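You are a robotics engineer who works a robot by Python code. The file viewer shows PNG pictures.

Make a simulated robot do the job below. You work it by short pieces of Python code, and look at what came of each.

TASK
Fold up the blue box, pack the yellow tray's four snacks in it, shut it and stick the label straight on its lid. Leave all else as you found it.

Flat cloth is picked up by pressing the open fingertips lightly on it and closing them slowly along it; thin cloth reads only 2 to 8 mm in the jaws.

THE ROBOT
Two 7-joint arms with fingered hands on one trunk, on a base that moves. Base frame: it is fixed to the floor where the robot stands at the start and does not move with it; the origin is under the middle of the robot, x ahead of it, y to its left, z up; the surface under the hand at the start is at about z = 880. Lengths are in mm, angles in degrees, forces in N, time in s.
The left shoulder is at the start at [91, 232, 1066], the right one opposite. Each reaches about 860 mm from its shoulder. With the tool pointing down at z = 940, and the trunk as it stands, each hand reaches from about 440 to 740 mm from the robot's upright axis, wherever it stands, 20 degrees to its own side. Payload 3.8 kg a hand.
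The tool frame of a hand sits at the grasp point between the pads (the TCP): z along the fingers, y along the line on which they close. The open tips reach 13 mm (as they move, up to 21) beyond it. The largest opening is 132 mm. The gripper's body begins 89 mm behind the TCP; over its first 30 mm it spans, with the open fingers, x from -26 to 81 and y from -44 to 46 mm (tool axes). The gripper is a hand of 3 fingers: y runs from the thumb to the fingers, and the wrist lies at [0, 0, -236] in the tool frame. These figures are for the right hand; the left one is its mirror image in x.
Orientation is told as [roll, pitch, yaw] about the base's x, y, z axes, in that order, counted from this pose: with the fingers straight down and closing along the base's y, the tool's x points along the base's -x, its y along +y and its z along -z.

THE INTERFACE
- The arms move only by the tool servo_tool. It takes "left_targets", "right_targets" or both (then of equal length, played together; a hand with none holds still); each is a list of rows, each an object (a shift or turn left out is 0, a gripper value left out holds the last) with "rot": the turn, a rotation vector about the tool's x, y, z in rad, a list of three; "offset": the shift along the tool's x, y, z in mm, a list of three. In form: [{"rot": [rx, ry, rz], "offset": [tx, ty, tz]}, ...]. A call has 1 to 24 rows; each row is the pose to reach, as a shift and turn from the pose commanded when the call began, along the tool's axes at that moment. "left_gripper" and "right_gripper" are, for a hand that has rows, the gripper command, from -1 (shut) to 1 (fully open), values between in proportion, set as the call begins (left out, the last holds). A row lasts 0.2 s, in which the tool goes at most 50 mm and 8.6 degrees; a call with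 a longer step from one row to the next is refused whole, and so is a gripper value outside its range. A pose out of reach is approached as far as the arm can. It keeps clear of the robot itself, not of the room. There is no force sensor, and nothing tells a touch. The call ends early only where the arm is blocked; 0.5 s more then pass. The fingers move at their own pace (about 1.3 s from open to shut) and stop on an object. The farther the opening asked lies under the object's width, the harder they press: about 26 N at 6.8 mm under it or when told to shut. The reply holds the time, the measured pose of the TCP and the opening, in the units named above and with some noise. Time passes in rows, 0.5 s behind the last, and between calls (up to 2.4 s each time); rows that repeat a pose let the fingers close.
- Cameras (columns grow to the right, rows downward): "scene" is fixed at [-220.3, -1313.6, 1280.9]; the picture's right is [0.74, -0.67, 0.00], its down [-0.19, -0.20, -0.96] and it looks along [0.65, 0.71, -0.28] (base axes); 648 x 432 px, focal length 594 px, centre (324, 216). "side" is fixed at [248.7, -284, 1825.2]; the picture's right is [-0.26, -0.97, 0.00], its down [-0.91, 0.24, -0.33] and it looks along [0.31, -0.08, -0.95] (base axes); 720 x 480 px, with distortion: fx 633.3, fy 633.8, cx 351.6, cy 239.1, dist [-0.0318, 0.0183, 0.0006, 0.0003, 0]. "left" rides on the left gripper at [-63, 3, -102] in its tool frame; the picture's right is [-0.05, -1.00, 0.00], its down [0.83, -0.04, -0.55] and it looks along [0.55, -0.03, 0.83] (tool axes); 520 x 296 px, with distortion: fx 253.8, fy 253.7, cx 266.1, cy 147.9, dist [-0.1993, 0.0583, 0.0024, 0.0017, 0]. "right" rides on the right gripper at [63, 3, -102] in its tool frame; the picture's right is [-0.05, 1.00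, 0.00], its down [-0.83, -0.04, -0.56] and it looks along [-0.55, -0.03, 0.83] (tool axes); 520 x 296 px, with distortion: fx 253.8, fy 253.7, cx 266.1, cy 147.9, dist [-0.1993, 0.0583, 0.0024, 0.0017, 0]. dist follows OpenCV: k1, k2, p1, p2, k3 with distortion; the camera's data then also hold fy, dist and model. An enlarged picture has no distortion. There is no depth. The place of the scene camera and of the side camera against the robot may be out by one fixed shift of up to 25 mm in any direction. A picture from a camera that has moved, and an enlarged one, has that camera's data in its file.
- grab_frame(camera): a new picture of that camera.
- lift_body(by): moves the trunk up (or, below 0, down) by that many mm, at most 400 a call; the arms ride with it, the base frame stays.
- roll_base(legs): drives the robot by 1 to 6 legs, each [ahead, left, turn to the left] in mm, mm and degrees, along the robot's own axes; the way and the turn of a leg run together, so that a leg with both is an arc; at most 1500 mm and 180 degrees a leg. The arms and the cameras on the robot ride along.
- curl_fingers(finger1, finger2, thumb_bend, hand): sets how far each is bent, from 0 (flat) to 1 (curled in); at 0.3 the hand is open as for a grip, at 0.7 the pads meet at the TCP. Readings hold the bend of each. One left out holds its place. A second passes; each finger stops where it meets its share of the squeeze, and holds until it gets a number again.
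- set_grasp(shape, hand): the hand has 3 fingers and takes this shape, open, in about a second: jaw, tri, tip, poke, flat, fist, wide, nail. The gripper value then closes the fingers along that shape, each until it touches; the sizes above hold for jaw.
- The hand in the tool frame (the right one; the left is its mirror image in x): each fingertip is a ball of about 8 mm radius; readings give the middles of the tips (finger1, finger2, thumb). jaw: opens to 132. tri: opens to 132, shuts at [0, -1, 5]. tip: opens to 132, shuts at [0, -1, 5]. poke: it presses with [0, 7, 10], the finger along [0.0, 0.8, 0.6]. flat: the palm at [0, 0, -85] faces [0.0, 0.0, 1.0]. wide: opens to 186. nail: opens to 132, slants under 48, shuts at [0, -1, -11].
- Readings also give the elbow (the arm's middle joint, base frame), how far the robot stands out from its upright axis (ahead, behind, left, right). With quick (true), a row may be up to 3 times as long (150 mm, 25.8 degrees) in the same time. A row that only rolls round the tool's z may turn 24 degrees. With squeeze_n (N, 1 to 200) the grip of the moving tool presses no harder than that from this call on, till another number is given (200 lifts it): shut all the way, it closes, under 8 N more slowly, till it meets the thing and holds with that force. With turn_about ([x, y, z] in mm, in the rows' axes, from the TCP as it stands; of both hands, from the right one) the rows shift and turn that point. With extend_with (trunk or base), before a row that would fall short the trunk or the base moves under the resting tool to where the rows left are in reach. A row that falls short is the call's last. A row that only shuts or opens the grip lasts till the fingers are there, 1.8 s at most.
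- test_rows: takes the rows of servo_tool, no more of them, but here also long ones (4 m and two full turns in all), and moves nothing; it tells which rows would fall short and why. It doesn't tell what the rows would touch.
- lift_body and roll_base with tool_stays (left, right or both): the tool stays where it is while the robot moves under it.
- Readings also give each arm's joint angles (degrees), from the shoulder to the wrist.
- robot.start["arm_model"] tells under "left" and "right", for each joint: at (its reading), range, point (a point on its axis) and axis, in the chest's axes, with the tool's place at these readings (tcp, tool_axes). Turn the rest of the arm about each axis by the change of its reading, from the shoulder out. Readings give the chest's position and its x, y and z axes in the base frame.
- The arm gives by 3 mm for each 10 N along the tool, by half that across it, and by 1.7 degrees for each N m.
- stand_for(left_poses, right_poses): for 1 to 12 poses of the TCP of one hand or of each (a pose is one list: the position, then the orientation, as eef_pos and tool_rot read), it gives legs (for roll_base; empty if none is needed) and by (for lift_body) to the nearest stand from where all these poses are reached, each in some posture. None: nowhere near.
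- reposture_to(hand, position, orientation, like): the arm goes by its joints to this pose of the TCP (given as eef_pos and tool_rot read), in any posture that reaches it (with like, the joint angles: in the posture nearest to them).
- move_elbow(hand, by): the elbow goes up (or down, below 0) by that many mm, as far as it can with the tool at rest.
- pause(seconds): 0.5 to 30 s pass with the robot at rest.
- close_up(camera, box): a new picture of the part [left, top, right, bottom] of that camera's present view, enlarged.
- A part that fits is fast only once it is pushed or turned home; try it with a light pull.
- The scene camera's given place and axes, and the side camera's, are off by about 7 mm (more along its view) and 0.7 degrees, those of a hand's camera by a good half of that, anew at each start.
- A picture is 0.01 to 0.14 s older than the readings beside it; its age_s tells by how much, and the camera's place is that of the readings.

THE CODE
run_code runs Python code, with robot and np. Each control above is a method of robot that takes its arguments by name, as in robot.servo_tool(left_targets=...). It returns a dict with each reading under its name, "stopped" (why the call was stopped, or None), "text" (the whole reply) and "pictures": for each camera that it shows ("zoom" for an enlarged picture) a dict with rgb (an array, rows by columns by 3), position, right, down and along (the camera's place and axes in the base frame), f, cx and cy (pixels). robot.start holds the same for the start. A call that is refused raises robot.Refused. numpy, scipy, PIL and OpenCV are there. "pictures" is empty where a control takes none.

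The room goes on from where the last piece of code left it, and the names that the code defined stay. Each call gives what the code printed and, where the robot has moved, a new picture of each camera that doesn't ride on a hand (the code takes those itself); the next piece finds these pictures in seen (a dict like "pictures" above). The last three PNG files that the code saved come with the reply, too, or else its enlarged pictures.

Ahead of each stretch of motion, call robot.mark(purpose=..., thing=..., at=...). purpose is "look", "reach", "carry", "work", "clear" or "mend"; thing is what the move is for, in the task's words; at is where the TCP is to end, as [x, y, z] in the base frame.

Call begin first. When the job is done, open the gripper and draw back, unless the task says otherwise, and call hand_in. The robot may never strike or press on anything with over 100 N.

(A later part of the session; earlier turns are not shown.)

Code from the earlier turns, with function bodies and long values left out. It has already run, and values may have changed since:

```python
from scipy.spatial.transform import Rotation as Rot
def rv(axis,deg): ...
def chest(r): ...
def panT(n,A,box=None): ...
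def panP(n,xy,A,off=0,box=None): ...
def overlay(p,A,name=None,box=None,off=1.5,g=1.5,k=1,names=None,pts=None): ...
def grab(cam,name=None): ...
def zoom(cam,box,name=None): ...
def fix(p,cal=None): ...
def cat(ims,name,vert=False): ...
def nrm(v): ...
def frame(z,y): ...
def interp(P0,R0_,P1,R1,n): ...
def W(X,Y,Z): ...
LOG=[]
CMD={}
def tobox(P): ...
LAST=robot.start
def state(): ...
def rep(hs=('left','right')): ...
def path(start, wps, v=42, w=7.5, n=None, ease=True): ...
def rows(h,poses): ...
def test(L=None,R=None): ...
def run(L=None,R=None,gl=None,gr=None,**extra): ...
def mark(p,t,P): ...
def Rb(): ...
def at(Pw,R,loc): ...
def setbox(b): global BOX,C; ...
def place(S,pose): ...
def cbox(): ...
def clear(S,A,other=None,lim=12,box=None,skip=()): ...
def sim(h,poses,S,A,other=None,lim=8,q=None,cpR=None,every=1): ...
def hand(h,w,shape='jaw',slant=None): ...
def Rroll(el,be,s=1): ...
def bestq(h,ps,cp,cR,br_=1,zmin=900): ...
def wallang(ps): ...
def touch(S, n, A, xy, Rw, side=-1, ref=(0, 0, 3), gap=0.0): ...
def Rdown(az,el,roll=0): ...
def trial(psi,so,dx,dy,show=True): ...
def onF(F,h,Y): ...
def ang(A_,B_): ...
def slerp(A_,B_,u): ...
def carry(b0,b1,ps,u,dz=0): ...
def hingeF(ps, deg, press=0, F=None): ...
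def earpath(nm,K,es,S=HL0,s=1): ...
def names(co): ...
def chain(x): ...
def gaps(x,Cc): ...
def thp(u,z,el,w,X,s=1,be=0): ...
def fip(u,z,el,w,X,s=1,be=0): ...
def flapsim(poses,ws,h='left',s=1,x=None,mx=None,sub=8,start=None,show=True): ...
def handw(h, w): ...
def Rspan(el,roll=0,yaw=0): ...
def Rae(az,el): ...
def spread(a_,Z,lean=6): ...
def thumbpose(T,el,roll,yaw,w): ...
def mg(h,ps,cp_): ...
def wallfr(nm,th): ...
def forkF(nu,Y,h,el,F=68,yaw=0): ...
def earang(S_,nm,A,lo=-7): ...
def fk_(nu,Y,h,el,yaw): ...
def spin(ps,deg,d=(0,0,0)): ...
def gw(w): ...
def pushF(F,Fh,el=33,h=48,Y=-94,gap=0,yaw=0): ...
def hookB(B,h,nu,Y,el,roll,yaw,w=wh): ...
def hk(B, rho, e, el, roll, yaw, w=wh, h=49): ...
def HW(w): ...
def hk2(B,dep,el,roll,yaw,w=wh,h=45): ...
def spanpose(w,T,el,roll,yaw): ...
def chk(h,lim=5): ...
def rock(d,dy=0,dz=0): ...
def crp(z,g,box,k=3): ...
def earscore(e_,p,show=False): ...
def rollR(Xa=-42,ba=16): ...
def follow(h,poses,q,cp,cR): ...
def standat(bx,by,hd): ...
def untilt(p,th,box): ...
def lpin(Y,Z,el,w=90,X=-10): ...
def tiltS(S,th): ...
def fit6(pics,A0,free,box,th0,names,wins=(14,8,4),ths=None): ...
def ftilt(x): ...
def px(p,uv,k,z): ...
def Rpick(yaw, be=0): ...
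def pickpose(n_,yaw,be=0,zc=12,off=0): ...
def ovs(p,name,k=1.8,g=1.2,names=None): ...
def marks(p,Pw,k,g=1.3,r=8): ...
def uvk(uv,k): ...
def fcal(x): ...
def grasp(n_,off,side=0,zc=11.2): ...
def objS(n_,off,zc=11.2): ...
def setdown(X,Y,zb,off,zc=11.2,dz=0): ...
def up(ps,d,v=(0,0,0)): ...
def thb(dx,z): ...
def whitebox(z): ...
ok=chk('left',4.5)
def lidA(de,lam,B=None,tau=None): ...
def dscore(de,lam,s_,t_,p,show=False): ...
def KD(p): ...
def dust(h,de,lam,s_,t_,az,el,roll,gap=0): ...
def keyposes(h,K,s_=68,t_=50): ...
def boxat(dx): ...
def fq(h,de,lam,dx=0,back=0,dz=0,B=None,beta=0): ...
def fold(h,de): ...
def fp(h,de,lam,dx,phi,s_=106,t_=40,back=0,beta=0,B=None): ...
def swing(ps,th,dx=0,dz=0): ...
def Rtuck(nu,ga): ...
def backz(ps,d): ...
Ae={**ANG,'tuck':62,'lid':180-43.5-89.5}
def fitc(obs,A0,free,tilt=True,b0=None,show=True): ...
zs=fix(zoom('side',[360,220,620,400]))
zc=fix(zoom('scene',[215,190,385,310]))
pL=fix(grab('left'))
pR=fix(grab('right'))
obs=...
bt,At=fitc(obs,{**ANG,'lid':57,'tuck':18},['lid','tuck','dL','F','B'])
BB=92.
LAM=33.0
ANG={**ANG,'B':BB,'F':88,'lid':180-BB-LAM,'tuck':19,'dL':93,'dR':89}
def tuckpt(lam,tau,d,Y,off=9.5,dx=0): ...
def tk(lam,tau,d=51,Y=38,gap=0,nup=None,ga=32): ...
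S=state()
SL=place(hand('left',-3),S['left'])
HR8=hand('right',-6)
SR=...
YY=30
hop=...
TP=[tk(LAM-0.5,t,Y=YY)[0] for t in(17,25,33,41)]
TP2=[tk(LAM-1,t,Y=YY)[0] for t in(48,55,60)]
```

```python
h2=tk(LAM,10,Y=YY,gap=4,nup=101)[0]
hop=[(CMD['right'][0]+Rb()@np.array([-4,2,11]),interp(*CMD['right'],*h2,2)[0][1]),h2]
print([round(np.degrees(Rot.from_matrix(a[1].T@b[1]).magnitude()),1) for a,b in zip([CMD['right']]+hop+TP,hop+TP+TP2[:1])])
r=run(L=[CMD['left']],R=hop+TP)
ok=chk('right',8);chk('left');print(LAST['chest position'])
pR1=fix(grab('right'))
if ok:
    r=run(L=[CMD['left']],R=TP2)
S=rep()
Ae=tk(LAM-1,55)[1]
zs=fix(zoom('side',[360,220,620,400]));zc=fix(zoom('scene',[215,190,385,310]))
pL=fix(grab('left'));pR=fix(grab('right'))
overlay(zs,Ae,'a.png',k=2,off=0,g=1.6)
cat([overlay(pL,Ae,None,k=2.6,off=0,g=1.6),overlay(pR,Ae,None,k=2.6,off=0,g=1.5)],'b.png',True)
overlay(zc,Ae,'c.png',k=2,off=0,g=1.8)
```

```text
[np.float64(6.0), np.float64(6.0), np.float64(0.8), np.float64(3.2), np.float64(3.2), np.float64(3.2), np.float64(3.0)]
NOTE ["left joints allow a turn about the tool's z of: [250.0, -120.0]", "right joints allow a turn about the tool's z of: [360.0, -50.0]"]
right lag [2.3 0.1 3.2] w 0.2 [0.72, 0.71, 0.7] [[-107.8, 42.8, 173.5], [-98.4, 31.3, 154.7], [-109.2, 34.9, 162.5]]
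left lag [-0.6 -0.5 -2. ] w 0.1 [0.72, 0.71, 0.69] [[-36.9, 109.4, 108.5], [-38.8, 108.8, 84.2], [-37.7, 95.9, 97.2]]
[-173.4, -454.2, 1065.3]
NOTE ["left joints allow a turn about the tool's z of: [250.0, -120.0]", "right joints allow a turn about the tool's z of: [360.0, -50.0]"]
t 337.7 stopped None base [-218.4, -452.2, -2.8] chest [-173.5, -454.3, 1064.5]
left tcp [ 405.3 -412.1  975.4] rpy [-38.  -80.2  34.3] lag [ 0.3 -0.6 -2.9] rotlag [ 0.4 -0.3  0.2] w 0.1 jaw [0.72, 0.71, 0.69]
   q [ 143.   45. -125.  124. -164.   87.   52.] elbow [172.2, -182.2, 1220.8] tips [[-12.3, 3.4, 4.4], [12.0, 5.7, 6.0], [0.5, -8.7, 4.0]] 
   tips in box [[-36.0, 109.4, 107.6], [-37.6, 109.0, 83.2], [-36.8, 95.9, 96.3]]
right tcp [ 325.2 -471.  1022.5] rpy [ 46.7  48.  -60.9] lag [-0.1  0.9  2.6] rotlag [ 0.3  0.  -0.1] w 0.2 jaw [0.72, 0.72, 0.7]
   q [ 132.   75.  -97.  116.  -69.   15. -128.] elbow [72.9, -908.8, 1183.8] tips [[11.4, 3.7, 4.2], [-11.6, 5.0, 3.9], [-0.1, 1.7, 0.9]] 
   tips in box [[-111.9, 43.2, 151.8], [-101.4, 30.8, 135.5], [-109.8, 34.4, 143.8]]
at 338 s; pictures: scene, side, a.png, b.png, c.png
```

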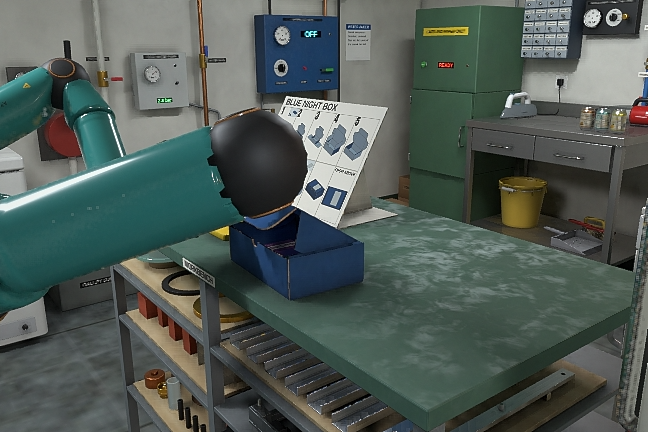

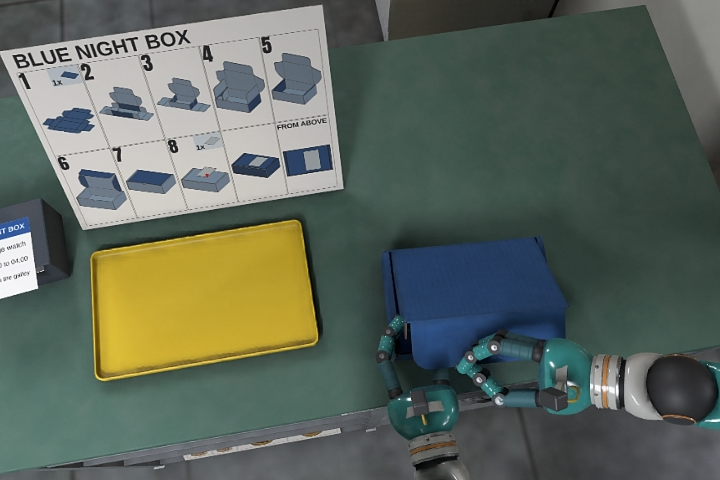

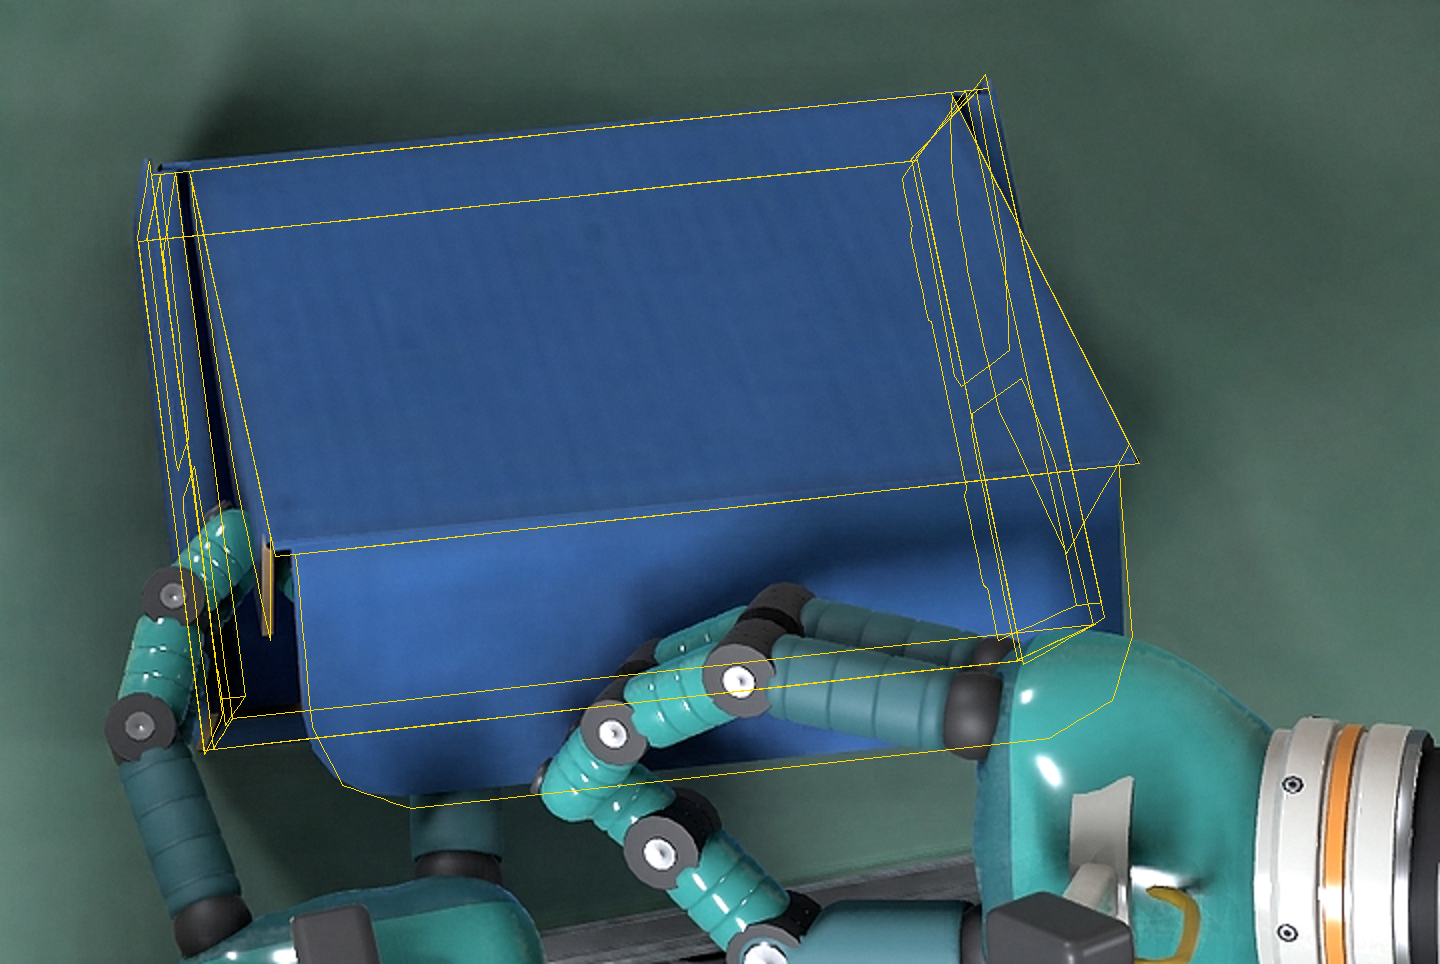

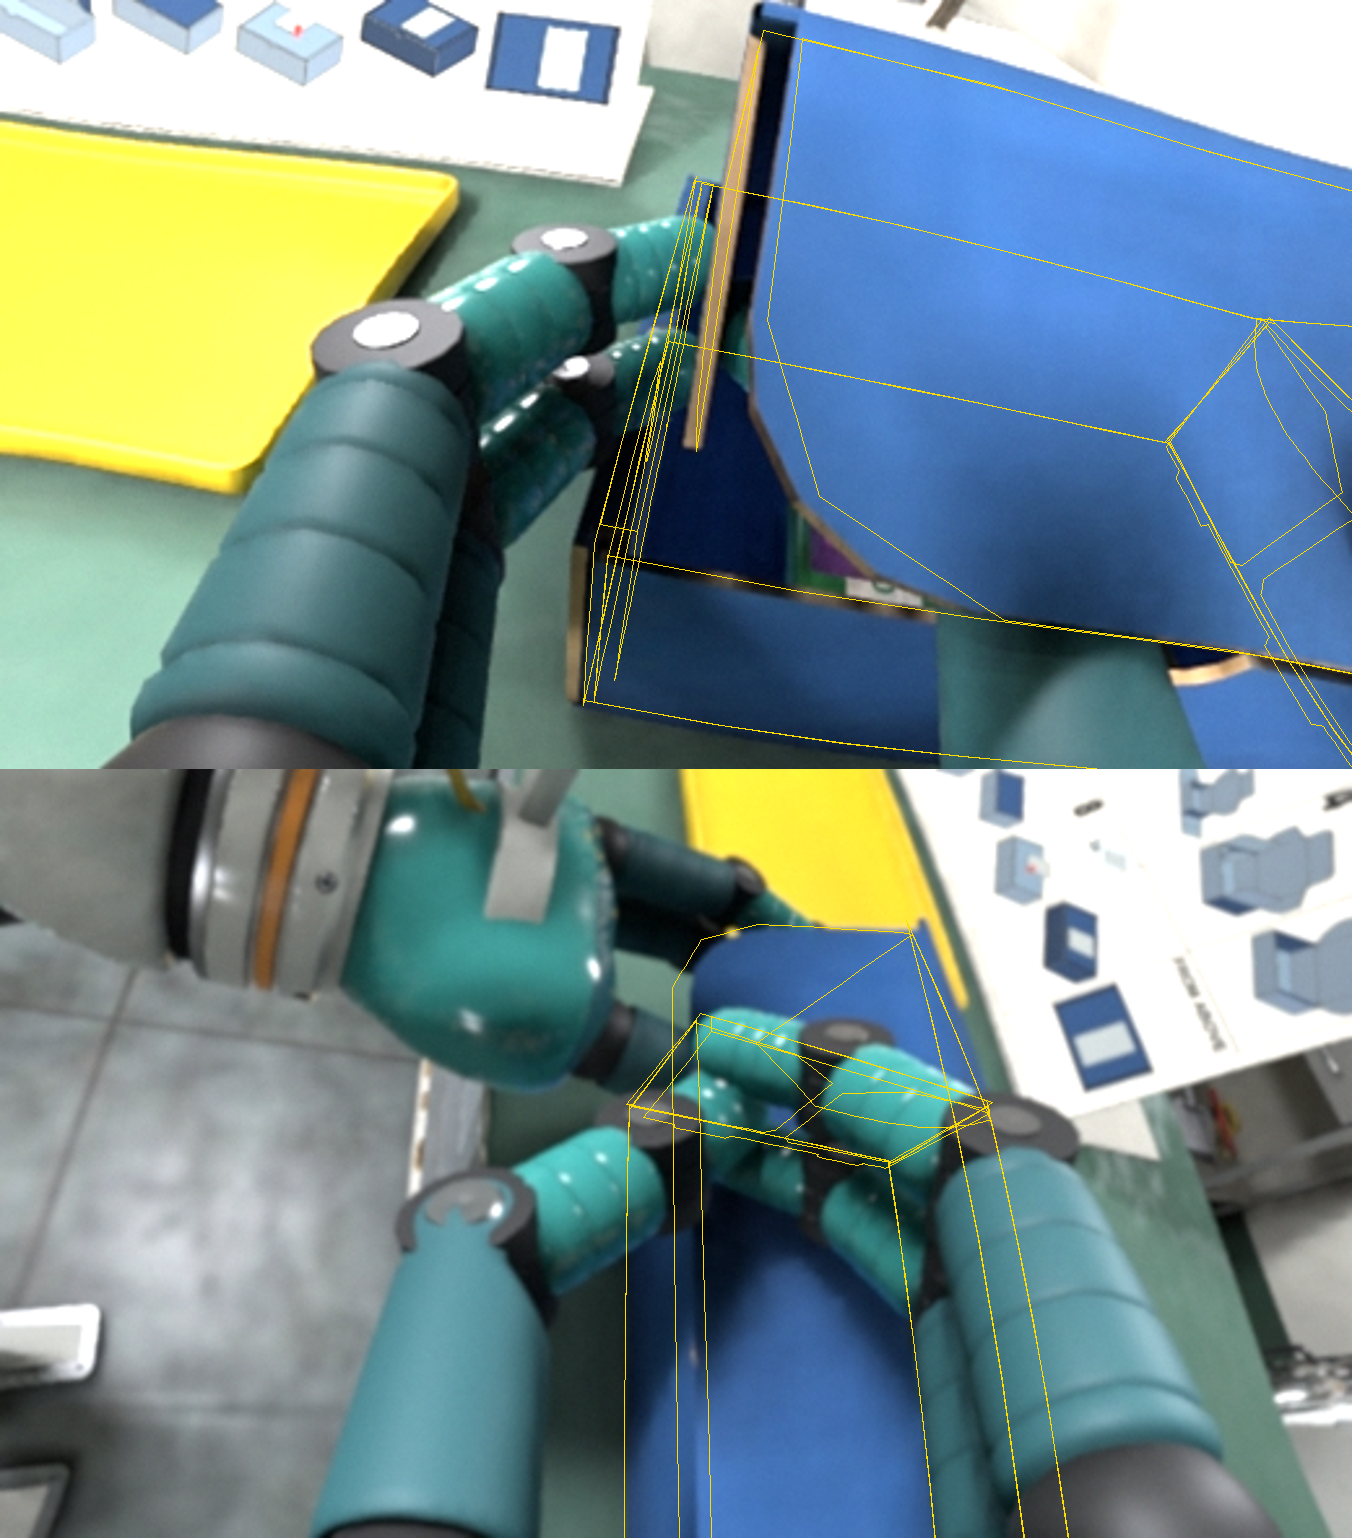

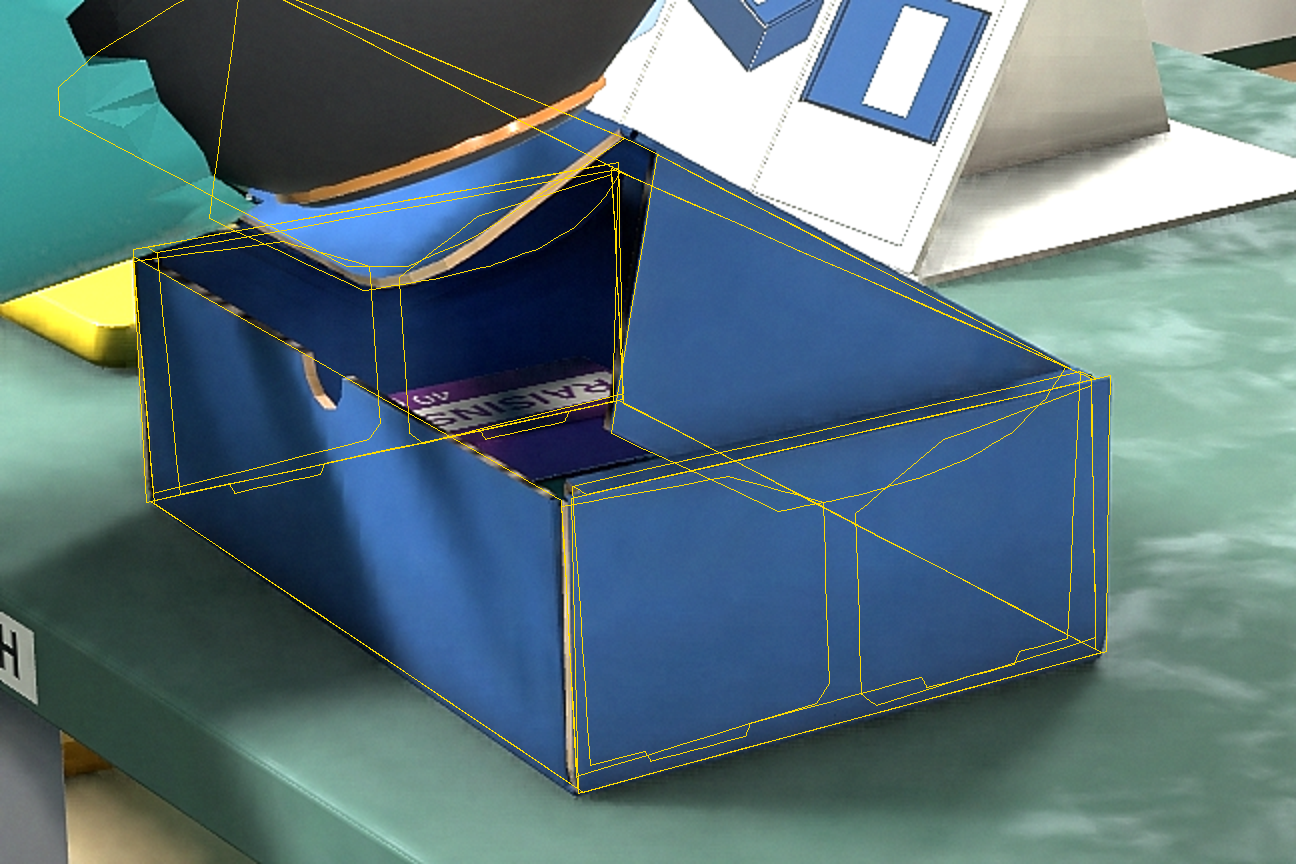

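```python
LAM=32.8
def nvec(nu): return np.array([np.cos(np.radians(nu)),0,np.sin(np.radians(nu))])
def Rside(z,nu,h):
    z=nrm(np.array(z,float));y=np.cross(nvec(nu),z)*(-1 if h=='right' else 1);return Rb()@frame(z,y)
print((Rb().T@CMD['right'][1]).round(2))
def tk2(lam,tau,gap=0,Y=30,d=None):
    nu=90-lam+tau;u=np.clip((nu-93)/83,0,1);z=(1-u)*np.array([.24,.85,-.47])+u*np.array([.50,.70,-.52])
    d=44-5*u if d is None else d
    Pc,A_=tuckpt(lam,tau,d,Y,9.3+gap);return at(Pc,Rside(z,nu+15-29*u,'right'),(-11.8,5,4)),A_
def lp(lam,s_,Y=30,gap=0,z=(.47,-.55,-.69),nu=66):
    A_={**ANG,'lid':180-BB-lam};Pc=panP('lid',[145+s_,Y],A_,-(9.3+gap),cbox());return at(Pc,Rside(z,nu,'left'),(12,3,3.8))
PL=lp(LAM,16);SLq=place(hand('left',-10),PL);print(tobox(PL[0]).round(),(Rb().T@PL[1]).round(2))
for lam,tau in((LAM,36),(LAM,50),(LAM,65),(LAM,80),(LAM,95),(32,107),(27,108),(23,107),(21,106)):
    ps,A_=tk2(lam,tau);SR=place(hand('right',-8),ps);print(lam,tau,tobox(ps[0]).round(),'tip',tobox(panP('tuck',[353.5,0],A_,0,cbox())).round()[::2],'| R:',clear(SR,A_,SLq,lim=9),'| L:',clear(place(hand('left',-10),lp(lam,16)),A_,lim=6))
# left hand's way out and onto the lid
A36={**ANG,'lid':180-BB-LAM,'tuck':36};SR36=place(hand('right',-8),tk2(LAM,36)[0])
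L0=up(CMD['left'],1);p1=up(backz(L0,32),1);tgt=lp(LAM,16,gap=16)
Ra=rv([0,0,1],-22)@p1[1];mid=interp(p1[0],Ra,*tgt,20)
LA=[L0,up(backz(L0,12),1),p1]
LB=path(p1,[(W(-74,128,110),Ra),(W(-58,150,128),mid[5][1]),(W(-8,135,148),mid[12][1]),(W(52,75,128),mid[18][1]),tgt,lp(LAM,16,gap=3)],v=38,w=8.0)
print(len(LB),tobox(p1[0]).round())
q=sim('left',LA,hand('left',20),A36,SR36,lim=5)
q=sim('left',LB,hand('left',12),A36,SR36,lim=10,q=q)
test(LA+LB,[tk2(LAM,36)[0]])
```

```text
[[-0.4  0.9  0.3]
 [ 0.5  0.   0.8]
 [ 0.7  0.5 -0.5]]
[ 68.  26. 100.] [[-0.7  0.6  0.5]
 [ 0.3  0.8 -0.6]
 [-0.7 -0.2 -0.7]]
32.8 36 [-102.   33.  167.] tip [-114.  147.] | R: tuck:f2 -0.2, tuck:fing 2.4 | L: lid:f2 0.1, lid:fing 1.3
32.8 50 [-103.   33.  155.] tip [-111.  131.] | R: tuck:f2 -0.1, tuck:fing 2.5 | L: lid:f2 0.1, lid:fing 1.3
32.8 65 [-101.   34.  142.] tip [-104.  116.] | R: tuck:f2 0.1, tuck:fing 2.5 | L: lid:f2 0.1, lid:fing 1.3
32.8 80 [-97.  33. 130.] tip [-93. 103.] | R: tuck:f2 0.2, tuck:fing 2.3 | L: lid:f2 0.1, lid:fing 1.3
32.8 95 [-90.  33. 121.] tip [-80.  93.] | R: tuck:f2 0.2, tuck:fing 2.0 | L: lid:f2 0.1, lid:fing 1.3
32 107 [-83.  32. 112.] tip [-67.  86.] | R: tuck:f2 0.3, tuck:fing 1.7 | L: lid:f2 0.1, lid:fing 1.3
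27 108 [-85.  32.  99.] tip [-67.  74.] | R: tuck:f2 0.3, tuck:fing 1.4 | L: lid:f2 0.1, lid:fing 1.4
23 107 [-87.  32.  89.] tip [-68.  65.] | R: F:th 6.0, F:thumb 7.3, tuck:f2 0.3, tuck:fing 1.3 | L: lid:f2 0.1, lid:fing 1.5
21 106 [-89.  32.  84.] tip [-69.  60.] | R: F:th 3.8, F:thumb 5.8, tuck:f2 0.3, tuck:fing 1.3 | L: lid:f2 0.1, lid:fing 1.5
12 [-73. 102. 106.]
l 0 [-42. 105. 100.] [ 143   46 -124  124 -163   87   51] ERR 6 sL:f2 5.0
l 1 [-54. 104. 103.] [ 143   47 -123  127 -163   89   51] ERR 4 other:thumb 28.7
l 2 [-73. 102. 106.] [ 143   47 -122  131 -163   93   50] ERR 2 
l 0 [-74. 107. 106.] [ 147   49 -127  132 -163   88   53] ERR 18 dL:th 9.2
l 1 [-74. 116. 108.] [ 141   60 -123  136 -163   80   45] ERR 64 dL:th 7.6
l 2 [-74. 125. 109.] [ 114   75  -94  138 -163   67   23] ERR 78 dL:th 9.9
l 3 [-68. 136. 116.] [  85   76  -56  133 -163   51   -4] ERR 14 
l 4 [-59. 148. 127.] [  84   78  -48  128 -146   44  -20]  
l 5 [-37. 144. 136.] [  93   77  -51  119 -125   42  -36]  
l 6 [-13. 137. 146.] [ 101   74  -56  107 -105   44  -54]  lid:thumb 7.8, dL:thumb 7.8
l 7 [ 12. 115. 141.] [106  67 -59  96 -95  48 -64]  
l 8 [ 37.  90. 133.] [110  59 -60  84 -88  52 -73]  
l 9 [ 58.  62. 124.] [113  51 -62  73 -84  56 -79]  
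l 10 [ 74.  31. 115.] [115  44 -63  64 -83  56 -82]  
l 11 [ 69.  26. 103.] [114  45 -64  66 -84  55 -80]  B:f2 7.4, B:fing 9.6, lid:f2 3.6, lid:fing 5.0
15 rows: left hand would fall short: row 5, 6, 7, 8, 9, 10, 11, 12, 13 (row 5: joint 3, 5 at its end (1 is at the shoulder); short by 8.0 mm and 6.0 degrees; another posture of the arm reaches the last pose; with extend_with the robot looks for a place from which the rows are in reach)
left fingertips at the last pose, as now bent (base frame): [[515.0, -510.0, 986.0], [501.0, -501.0, 968.0], [498.0, -514.0, 981.0]]
right fingertips at the last pose, as now bent (base frame): [[338.0, -464.0, 1055.0], [343.0, -477.0, 1036.0], [337.0, -472.0, 1046.0]]
at 338 s; pictures: scene, side
```

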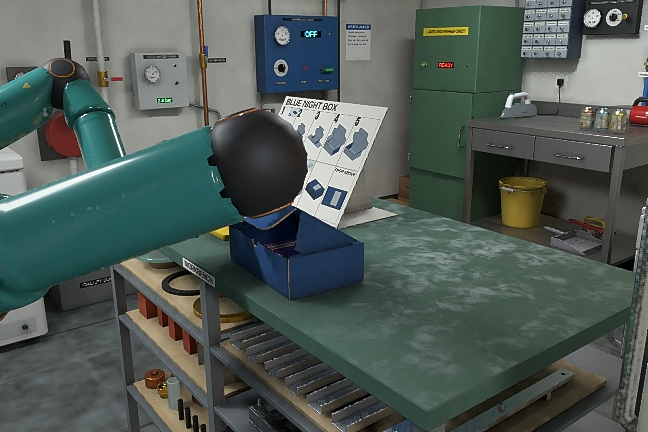

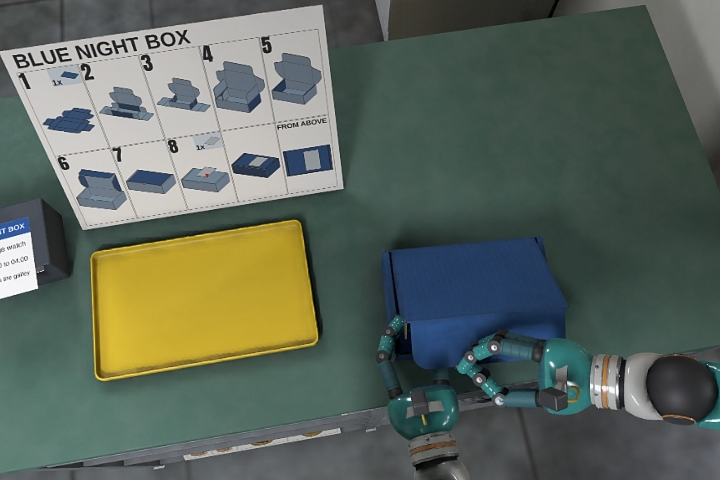

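```python
def pit(R_,a): return rv(Rb()@np.array([0,1.,0]),a)@R_
L0=up(CMD['left'],1)
p1=(backz(L0,32)[0]+[0,0,1],pit(L0[1],8));LA=[L0,(backz(L0,12)[0]+[0,0,.5],pit(L0[1],2)),p1]
Ra=rv([0,0,1],-6)@pit(L0[1],22);mid=interp(p1[0],Ra,*tgt,20)
LB=path(p1,[(W(-74,136,112),Ra),(W(-55,156,132),mid[5][1]),(W(-4,138,152),mid[12][1]),(W(52,75,128),mid[18][1]),tgt,lp(LAM,16,gap=3)],v=38,w=8.0)
print(len(LB))
q=sim('left',LA,hand('left',20),A36,SR36,lim=5)
q=sim('left',LB,hand('left',12),A36,SR36,lim=10,q=q)
test(LA+LB,[tk2(LAM,36)[0]])
RP=[tk2(*a)[0] for a in((LAM,36),(LAM,50),(LAM,65),(LAM,80),(LAM,95),(32,107),(27,108),(23,107))]
for ps,(q,e,el) in zip(RP,follow('right',RP,np.array(LAST['right_joint angles'],float),*chest(LAST))): print(q.round().astype(int),round(e,1),el.round())
test(None,RP)
```

```text
11
l 0 [-42. 105. 100.] [ 143   46 -124  124 -163   87   51] ERR 6 sL:f2 5.0
l 1 [-54. 104. 102.] [ 140   49 -119  127 -163   88   46]  other:thumb 27.9
l 2 [-73. 102. 106.] [ 138   54 -110  131 -156   88   38]  other:thumb 25.4
l 0 [-74. 111. 107.] [ 134   59 -104  131 -154   84   30]  tuck:thumb 6.5, dL:th 6.0, other:thumb 27.4
l 1 [-74. 128. 110.] [ 130   66  -95  131 -146   77   18]  tuck:thumb 0.1, dL:th 8.2
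l 2 [-68. 142. 118.] [ 126   73  -87  128 -137   68    4]  tuck:thumb -3.3
l 3 [-57. 154. 130.] [ 122   78  -81  124 -127   58  -12]  
l 4 [-34. 149. 140.] [ 121   77  -77  115 -114   51  -28]  
l 5 [ -8. 140. 150.] [120  73 -75 103 -98  49 -48]  
l 6 [ 15. 116. 144.] [118  67 -72  93 -90  49 -60]  
l 7 [ 38.  90. 134.] [117  60 -70  82 -83  51 -71]  
l 8 [ 58.  62. 124.] [117  52 -68  72 -80  53 -79]  
l 9 [ 74.  31. 115.] [117  45 -68  64 -79  54 -82]  
l 10 [ 69.  26. 103.] [116  46 -68  66 -81  53 -81]  B:f2 7.4, B:fing 9.6, lid:f2 3.6, lid:fing 5.0
14 rows: every row is in reach
left fingertips at the last pose, as now bent (base frame): [[515.0, -510.0, 986.0], [501.0, -501.0, 968.0], [498.0, -514.0, 981.0]]
right fingertips at the last pose, as now bent (base frame): [[338.0, -464.0, 1055.0], [343.0, -477.0, 1036.0], [337.0, -472.0, 1046.0]]
[ 123   75  -81  112  -68   26 -118] 0.0 [  82. -912. 1159.]
[ 119   74  -77  115  -82   28 -115] 0.0 [  85. -913. 1147.]
[ 117   73  -76  117  -94   29 -115] 0.0 [  88. -912. 1140.]
[ 116   72  -76  119 -104   31 -117] 0.0 [  92. -910. 1134.]
[ 116   71  -77  119 -112   33 -121] 0.0 [  96. -906. 1133.]
[ 117   70  -79  120 -118   34 -126] 0.0 [ 100. -902. 1133.]
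[ 116   70  -79  121 -124   36 -126] 0.0 [ 102. -901. 1128.]
[ 114   69  -79  122 -128   37 -126] 0.0 [ 104. -901. 1121.]
8 rows: every row is in reach
right fingertips at the last pose, as now bent (base frame): [[345.0, -464.0, 968.0], [363.0, -480.0, 970.0], [351.0, -475.0, 968.0]]
at 338 s; pictures: scene, side
```

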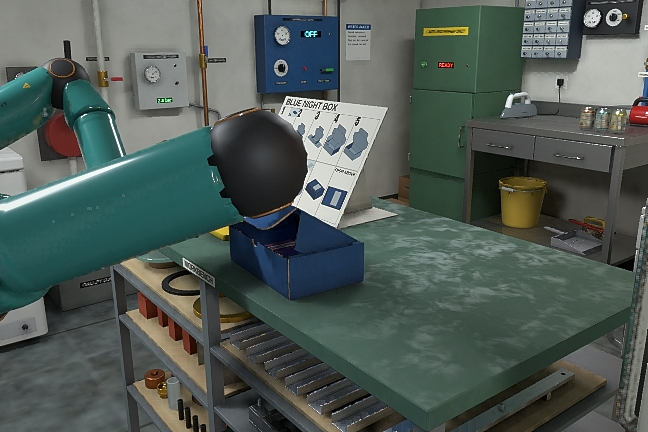

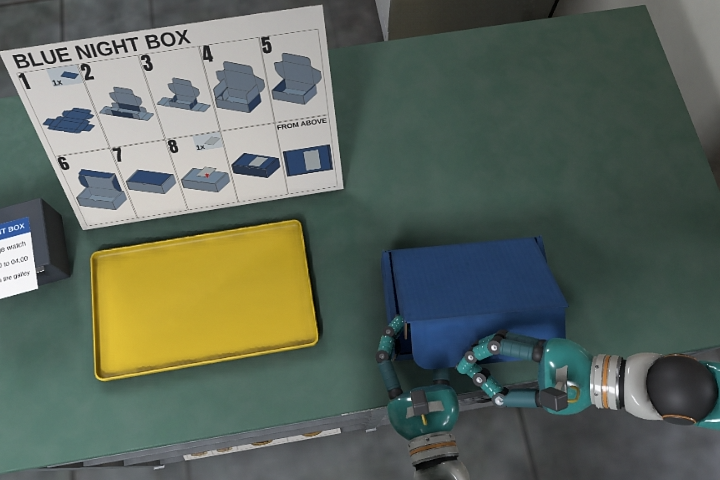

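```python
p1=(backz(L0,34)[0]+[0,0,-1.5],pit(L0[1],7));LA=[L0,(backz(L0,12)[0]+[0,0,0],pit(L0[1],2)),p1]
Ra=rv([0,0,1],-5)@pit(L0[1],17);mid=interp(p1[0],Ra,*tgt,20)
LB=path(p1,[(W(-77,160,102),Ra),(W(-54,168,130),mid[4][1]),(W(-4,140,152),mid[12][1]),(W(52,75,128),mid[18][1]),tgt,lp(LAM,16,gap=5)],v=38,w=8.0)
q=sim('left',LA,hand('left',20),A36,SR36,lim=5)
q=sim('left',LB,hand('left',12),A36,SR36,lim=11,q=q,every=20)
q=sim('left',LB[:3],hand('left',-10),A36,SR36,lim=8,every=20)
RE=[tk(LAM-.5,52,Y=30)[0],tk2(LAM,43,d=48)[0],tk2(LAM,36)[0]]
RE=path(CMD['right'],RE,n=3,ease=False)
print([round(np.degrees(Rot.from_matrix(a[1].T@b[1]).magnitude()),1) for a,b in zip([CMD['right']]+RE,RE)])
r_=test(LA+LB,[tk2(LAM,36)[0]])
```

```text
l 0 [-42. 105. 100.] [ 143   46 -124  124 -163   87   51] ERR 6 sL:f2 5.0
l 1 [-54. 104. 102.] [ 140   49 -119  127 -163   88   46]  other:thumb 28.3
l 2 [-75. 102. 104.] [ 138   53 -111  131 -158   89   39]  other:thumb 28.4
l 0 [-76. 120. 103.] [ 134   60 -105  133 -157   85   32]  dL:th 4.8
l 10 [ 71.  26. 105.] [116  45 -68  66 -80  53 -81]  B:f2 9.3, lid:f2 5.6, lid:fing 7.0
l 0 [-76. 120. 103.] [ 139   58 -111  133 -157   83   36]  
l 2 [-64. 165. 118.] [ 124   78  -88  130 -143   63    4]  
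[np.float64(4.1), np.float64(4.4), np.float64(4.5)]
14 rows: every row is in reach
left fingertips at the last pose, as now bent (base frame): [[516.0, -510.0, 988.0], [502.0, -501.0, 970.0], [499.0, -514.0, 983.0]]
right fingertips at the last pose, as now bent (base frame): [[338.0, -464.0, 1055.0], [343.0, -477.0, 1036.0], [337.0, -472.0, 1046.0]]
at 338 s; pictures: scene, side
```

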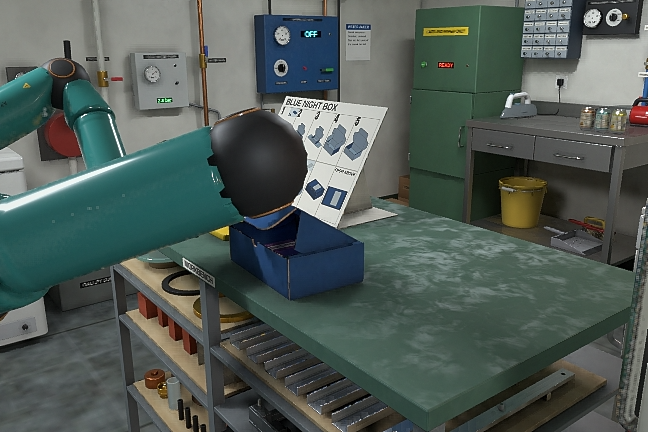

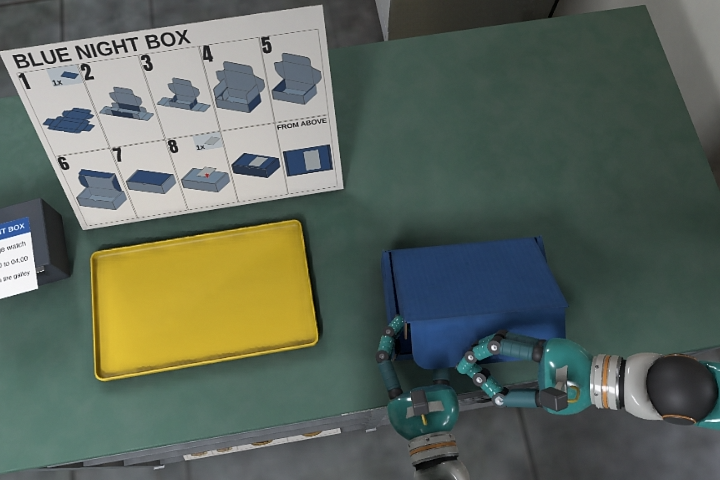

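```python
p1=(backz(L0,38)[0]+[0,0,-2],pit(L0[1],7));LA=[L0,L0,(backz(L0,14)[0],pit(L0[1],2)),p1]
mark('clear','left dust flap',p1[0])
r=run(L=[CMD['left']],R=RE)
chk('right');chk('left')
r=run(L=LA,R=[CMD['right']],gl=20)
S=rep()
zs=fix(zoom('side',[360,220,620,400]));zc=fix(zoom('scene',[215,190,385,310]))
pL=fix(grab('left'));pR=fix(grab('right'))
overlay(zs,A36,'a.png',k=1.6,off=0,g=1.6)
cat([overlay(pL,A36,None,k=1.6,off=0,g=1.6),overlay(pR,A36,None,k=1.6,off=0,g=1.5)],'b.png')
overlay(zc,A36,'c.png',k=1.7,off=0,g=1.8)
```

```text
NOTE ["left joints allow a turn about the tool's z of: [250.0, -120.0]", "right joints allow a turn about the tool's z of: [360.0, -50.0]"]
right lag [ 1.  -0.5 -0.5] w 0.2 [0.73, 0.73, 0.71] [[-100.8, 41.0, 176.0], [-95.0, 28.8, 156.8], [-98.8, 33.5, 167.4]]
left lag [ 0.4 -0.7 -2.4] w 0.1 [0.72, 0.71, 0.69] [[-35.9, 109.3, 108.1], [-37.5, 108.9, 83.7], [-36.7, 95.8, 96.8]]
NOTE ["left joints allow a turn about the tool's z of: [240.0, -150.0]", "right joints allow a turn about the tool's z of: [360.0, -50.0]"]
t 341.2 stopped None base [-218.4, -452.2, -2.8] chest [-174.4, -455.6, 1064.8]
left tcp [ 367.5 -406.6  982.3] rpy [-20.4 -74.3  17.1] lag [ 0.   2.  -0.3] rotlag [ 0.3 -0.3  0.2] w 20.1 jaw [0.64, 0.64, 0.64]
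   q [ 148.   48. -124.  132. -155.   85.   50.] elbow [154.6, -173.1, 1244.4] tips [[-12.3, 18.5, 4.8], [12.2, 17.9, 4.5], [0.2, -18.5, 4.0]] 
   tips in box [[-74.1, 124.0, 112.2], [-80.3, 120.5, 88.7], [-73.9, 85.8, 103.8]]
right tcp [ 335.4 -473.2 1046.2] rpy [ 33.4  55.9 -76.1] lag [ 1.  -0.3 -0.2] rotlag [0.1 0.  0. ] w 0.2 jaw [0.73, 0.73, 0.71]
   q [ 131.   75.  -92.  112.  -58.   22. -126.] elbow [75.6, -904.8, 1186.2] tips [[11.7, 2.3, 2.7], [-11.8, 3.1, 2.7], [0.2, 2.3, 0.9]] 
   tips in box [[-100.8, 41.2, 176.3], [-95.0, 29.0, 157.1], [-98.8, 33.7, 167.7]]
at 341 s; pictures: scene, side, a.png, b.png, c.png
```

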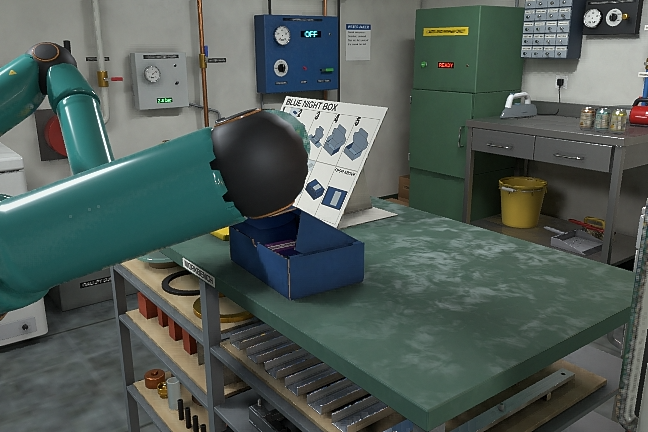

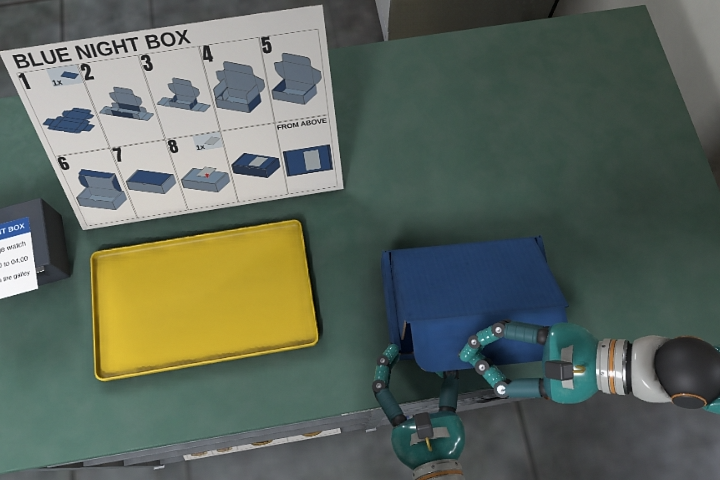

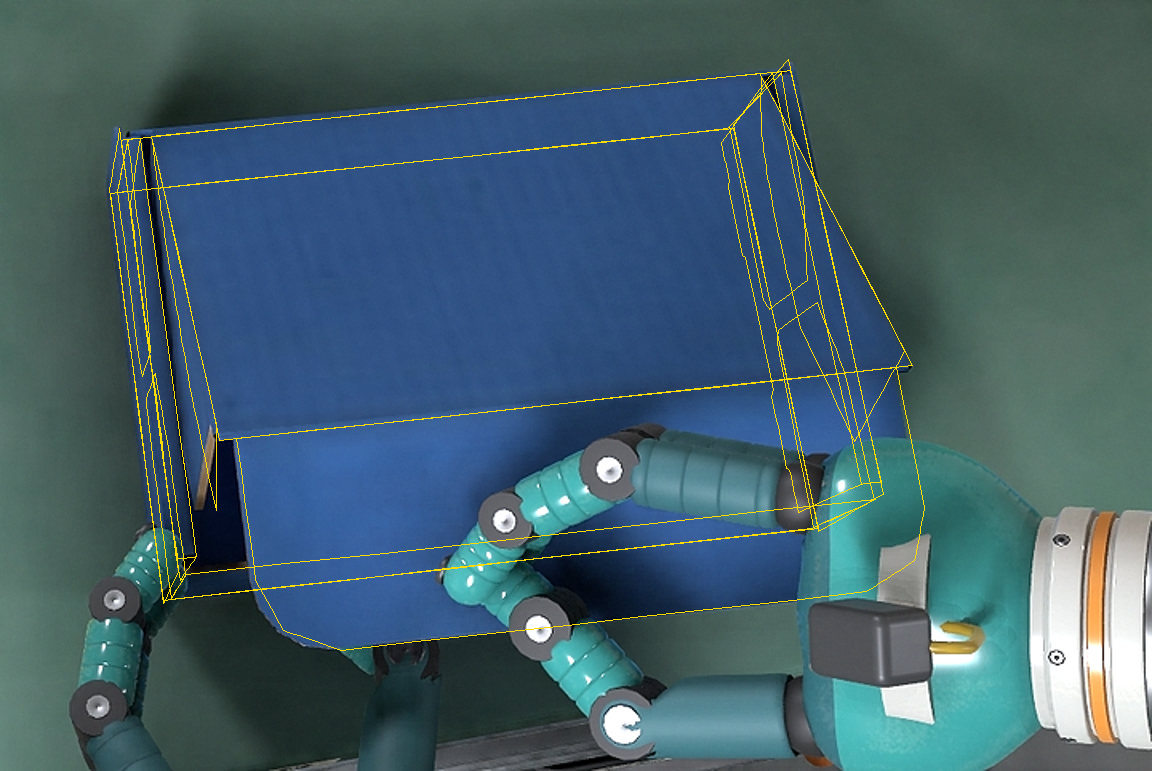

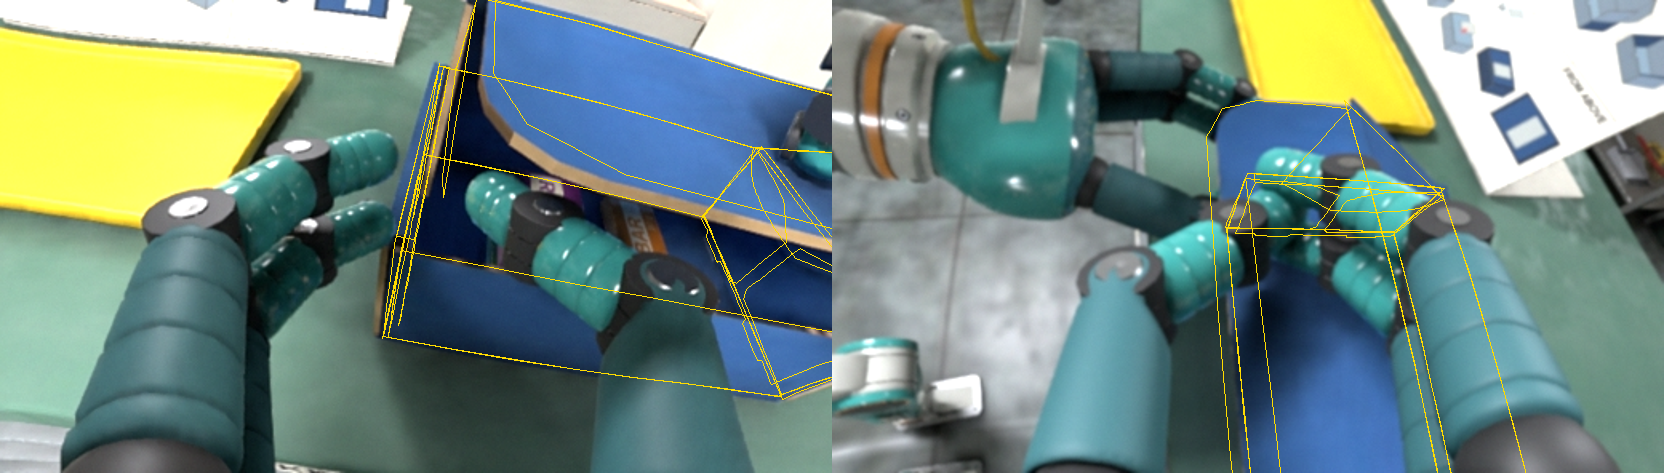

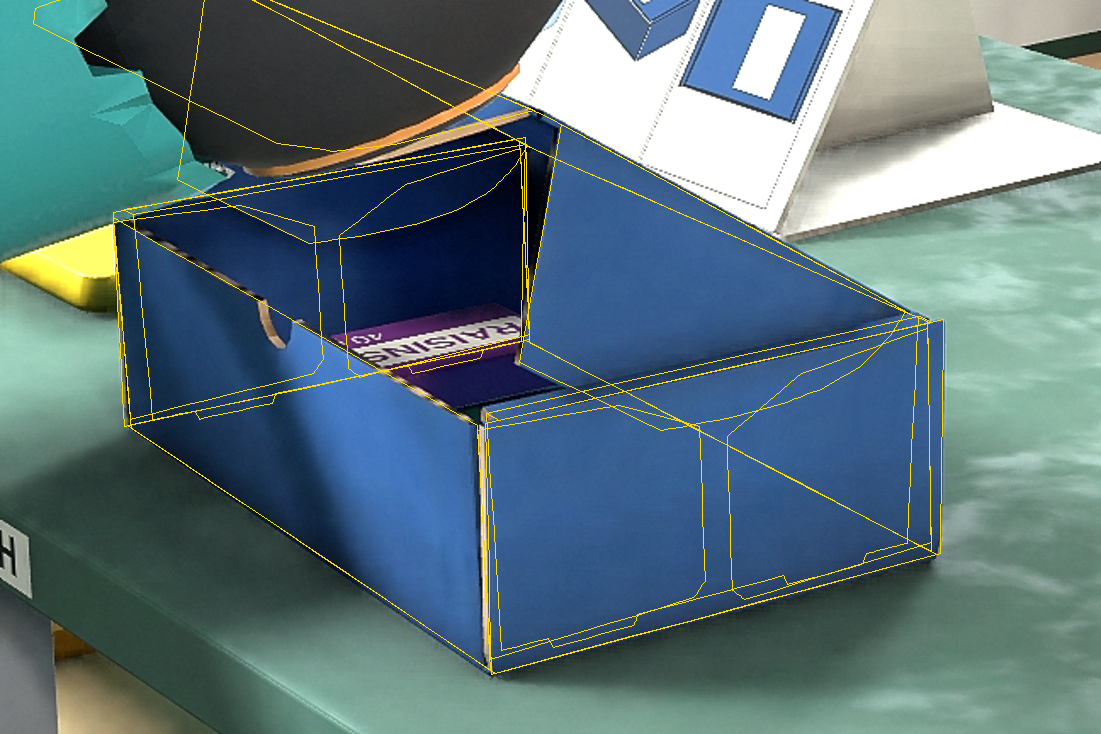

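```python
Ra=rv([0,0,1],-5)@pit(L0[1],17);mid=interp(p1[0],Ra,*tgt,20)
LB=path(p1,[(W(-80,160,101),Ra),(W(-55,169,130),mid[4][1]),(W(-4,140,152),mid[12][1]),(W(52,75,128),mid[18][1]),tgt],v=38,w=8.0)+[lp(LAM,16,gap=5)]
A38={**A36,'tuck':39,'dL':88}
q=sim('left',LB,hand('left',12),A38,SR36,lim=9,every=20)
r_=test(LB,None)
if 'every row' in r_['text']:
    mark('reach','lid of the blue box (hold the box by the hinge)',lp(LAM,16)[0])
    r=run(L=LB,R=[CMD['right']],gl=0)
    S=rep()
    zs=fix(zoom('side',[360,200,620,380]))
    pL=fix(grab('left'));pR=fix(grab('right'))
    overlay(zs,A38,'a.png',k=1.6,off=0,g=1.6,pts=np.vstack([S['left_w'],S['right_w']]))
    cat([overlay(pL,A38,None,k=1.6,off=0,g=1.6),overlay(pR,A38,None,k=1.6,off=0,g=1.5)],'b.png')
    R_,t_=panT('lid',A38,cbox());print(((S['left_w']-t_)@R_-[145,0,0]).round(1))
```

```text
l 0 [-80. 119. 103.] [ 138   59 -111  133 -157   84   36]  dL:th 8.3
l 11 [ 71.  26. 105.] [116  45 -68  66 -80  53 -81]  lid:f2 5.6, lid:fing 7.0
12 rows: every row is in reach
left fingertips at the last pose, as now bent (base frame): [[526.0, -501.0, 984.0], [510.0, -492.0, 967.0], [493.0, -521.0, 985.0]]
NOTE ["left joints allow a turn about the tool's z of: [90.0, -300.0]", "right joints allow a turn about the tool's z of: [360.0, -50.0]"]
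t 344.1 stopped None base [-218.4, -452.2, -2.8] chest [-174.0, -455.0, 1062.5]
left tcp [ 504.7 -506.5  983.2] rpy [-19.4 -42.7 -30.7] lag [ 0.7 -0.3 -0.5] rotlag [ 0.3 -0.1  0. ] w 0.0 jaw [0.72, 0.72, 0.7]
   q [130.  47. -95.  65. -56.  41. -88.] elbow [188.9, -163.8, 1160.9] tips [[-11.8, 2.5, 4.9], [12.5, 2.9, 4.5], [0.4, -0.9, 2.0]] 
   tips in box [[83.0, 22.4, 108.2], [66.5, 29.6, 91.9], [71.4, 24.6, 102.8]]
right tcp [ 336.5 -473.6 1046.2] rpy [ 33.4  55.9 -76.1] lag [ 2.1 -0.7 -0.2] rotlag [0.1 0.  0. ] w 0.2 jaw [0.73, 0.73, 0.71]
   q [ 132.   75.  -92.  112.  -58.   22. -125.] elbow [77.9, -905.8, 1179.2] tips [[11.7, 2.3, 2.7], [-11.8, 3.1, 2.7], [0.2, 2.3, 0.9]] 
   tips in box [[-99.7, 40.9, 176.3], [-93.8, 28.7, 157.1], [-97.6, 33.5, 167.7]]
[[  9.7  22.4 -36.3]
 [ 14.8  29.6 -13.6]
 [ 16.5  24.6 -25.4]]
at 345 s; pictures: scene, side, a.png, b.png
```

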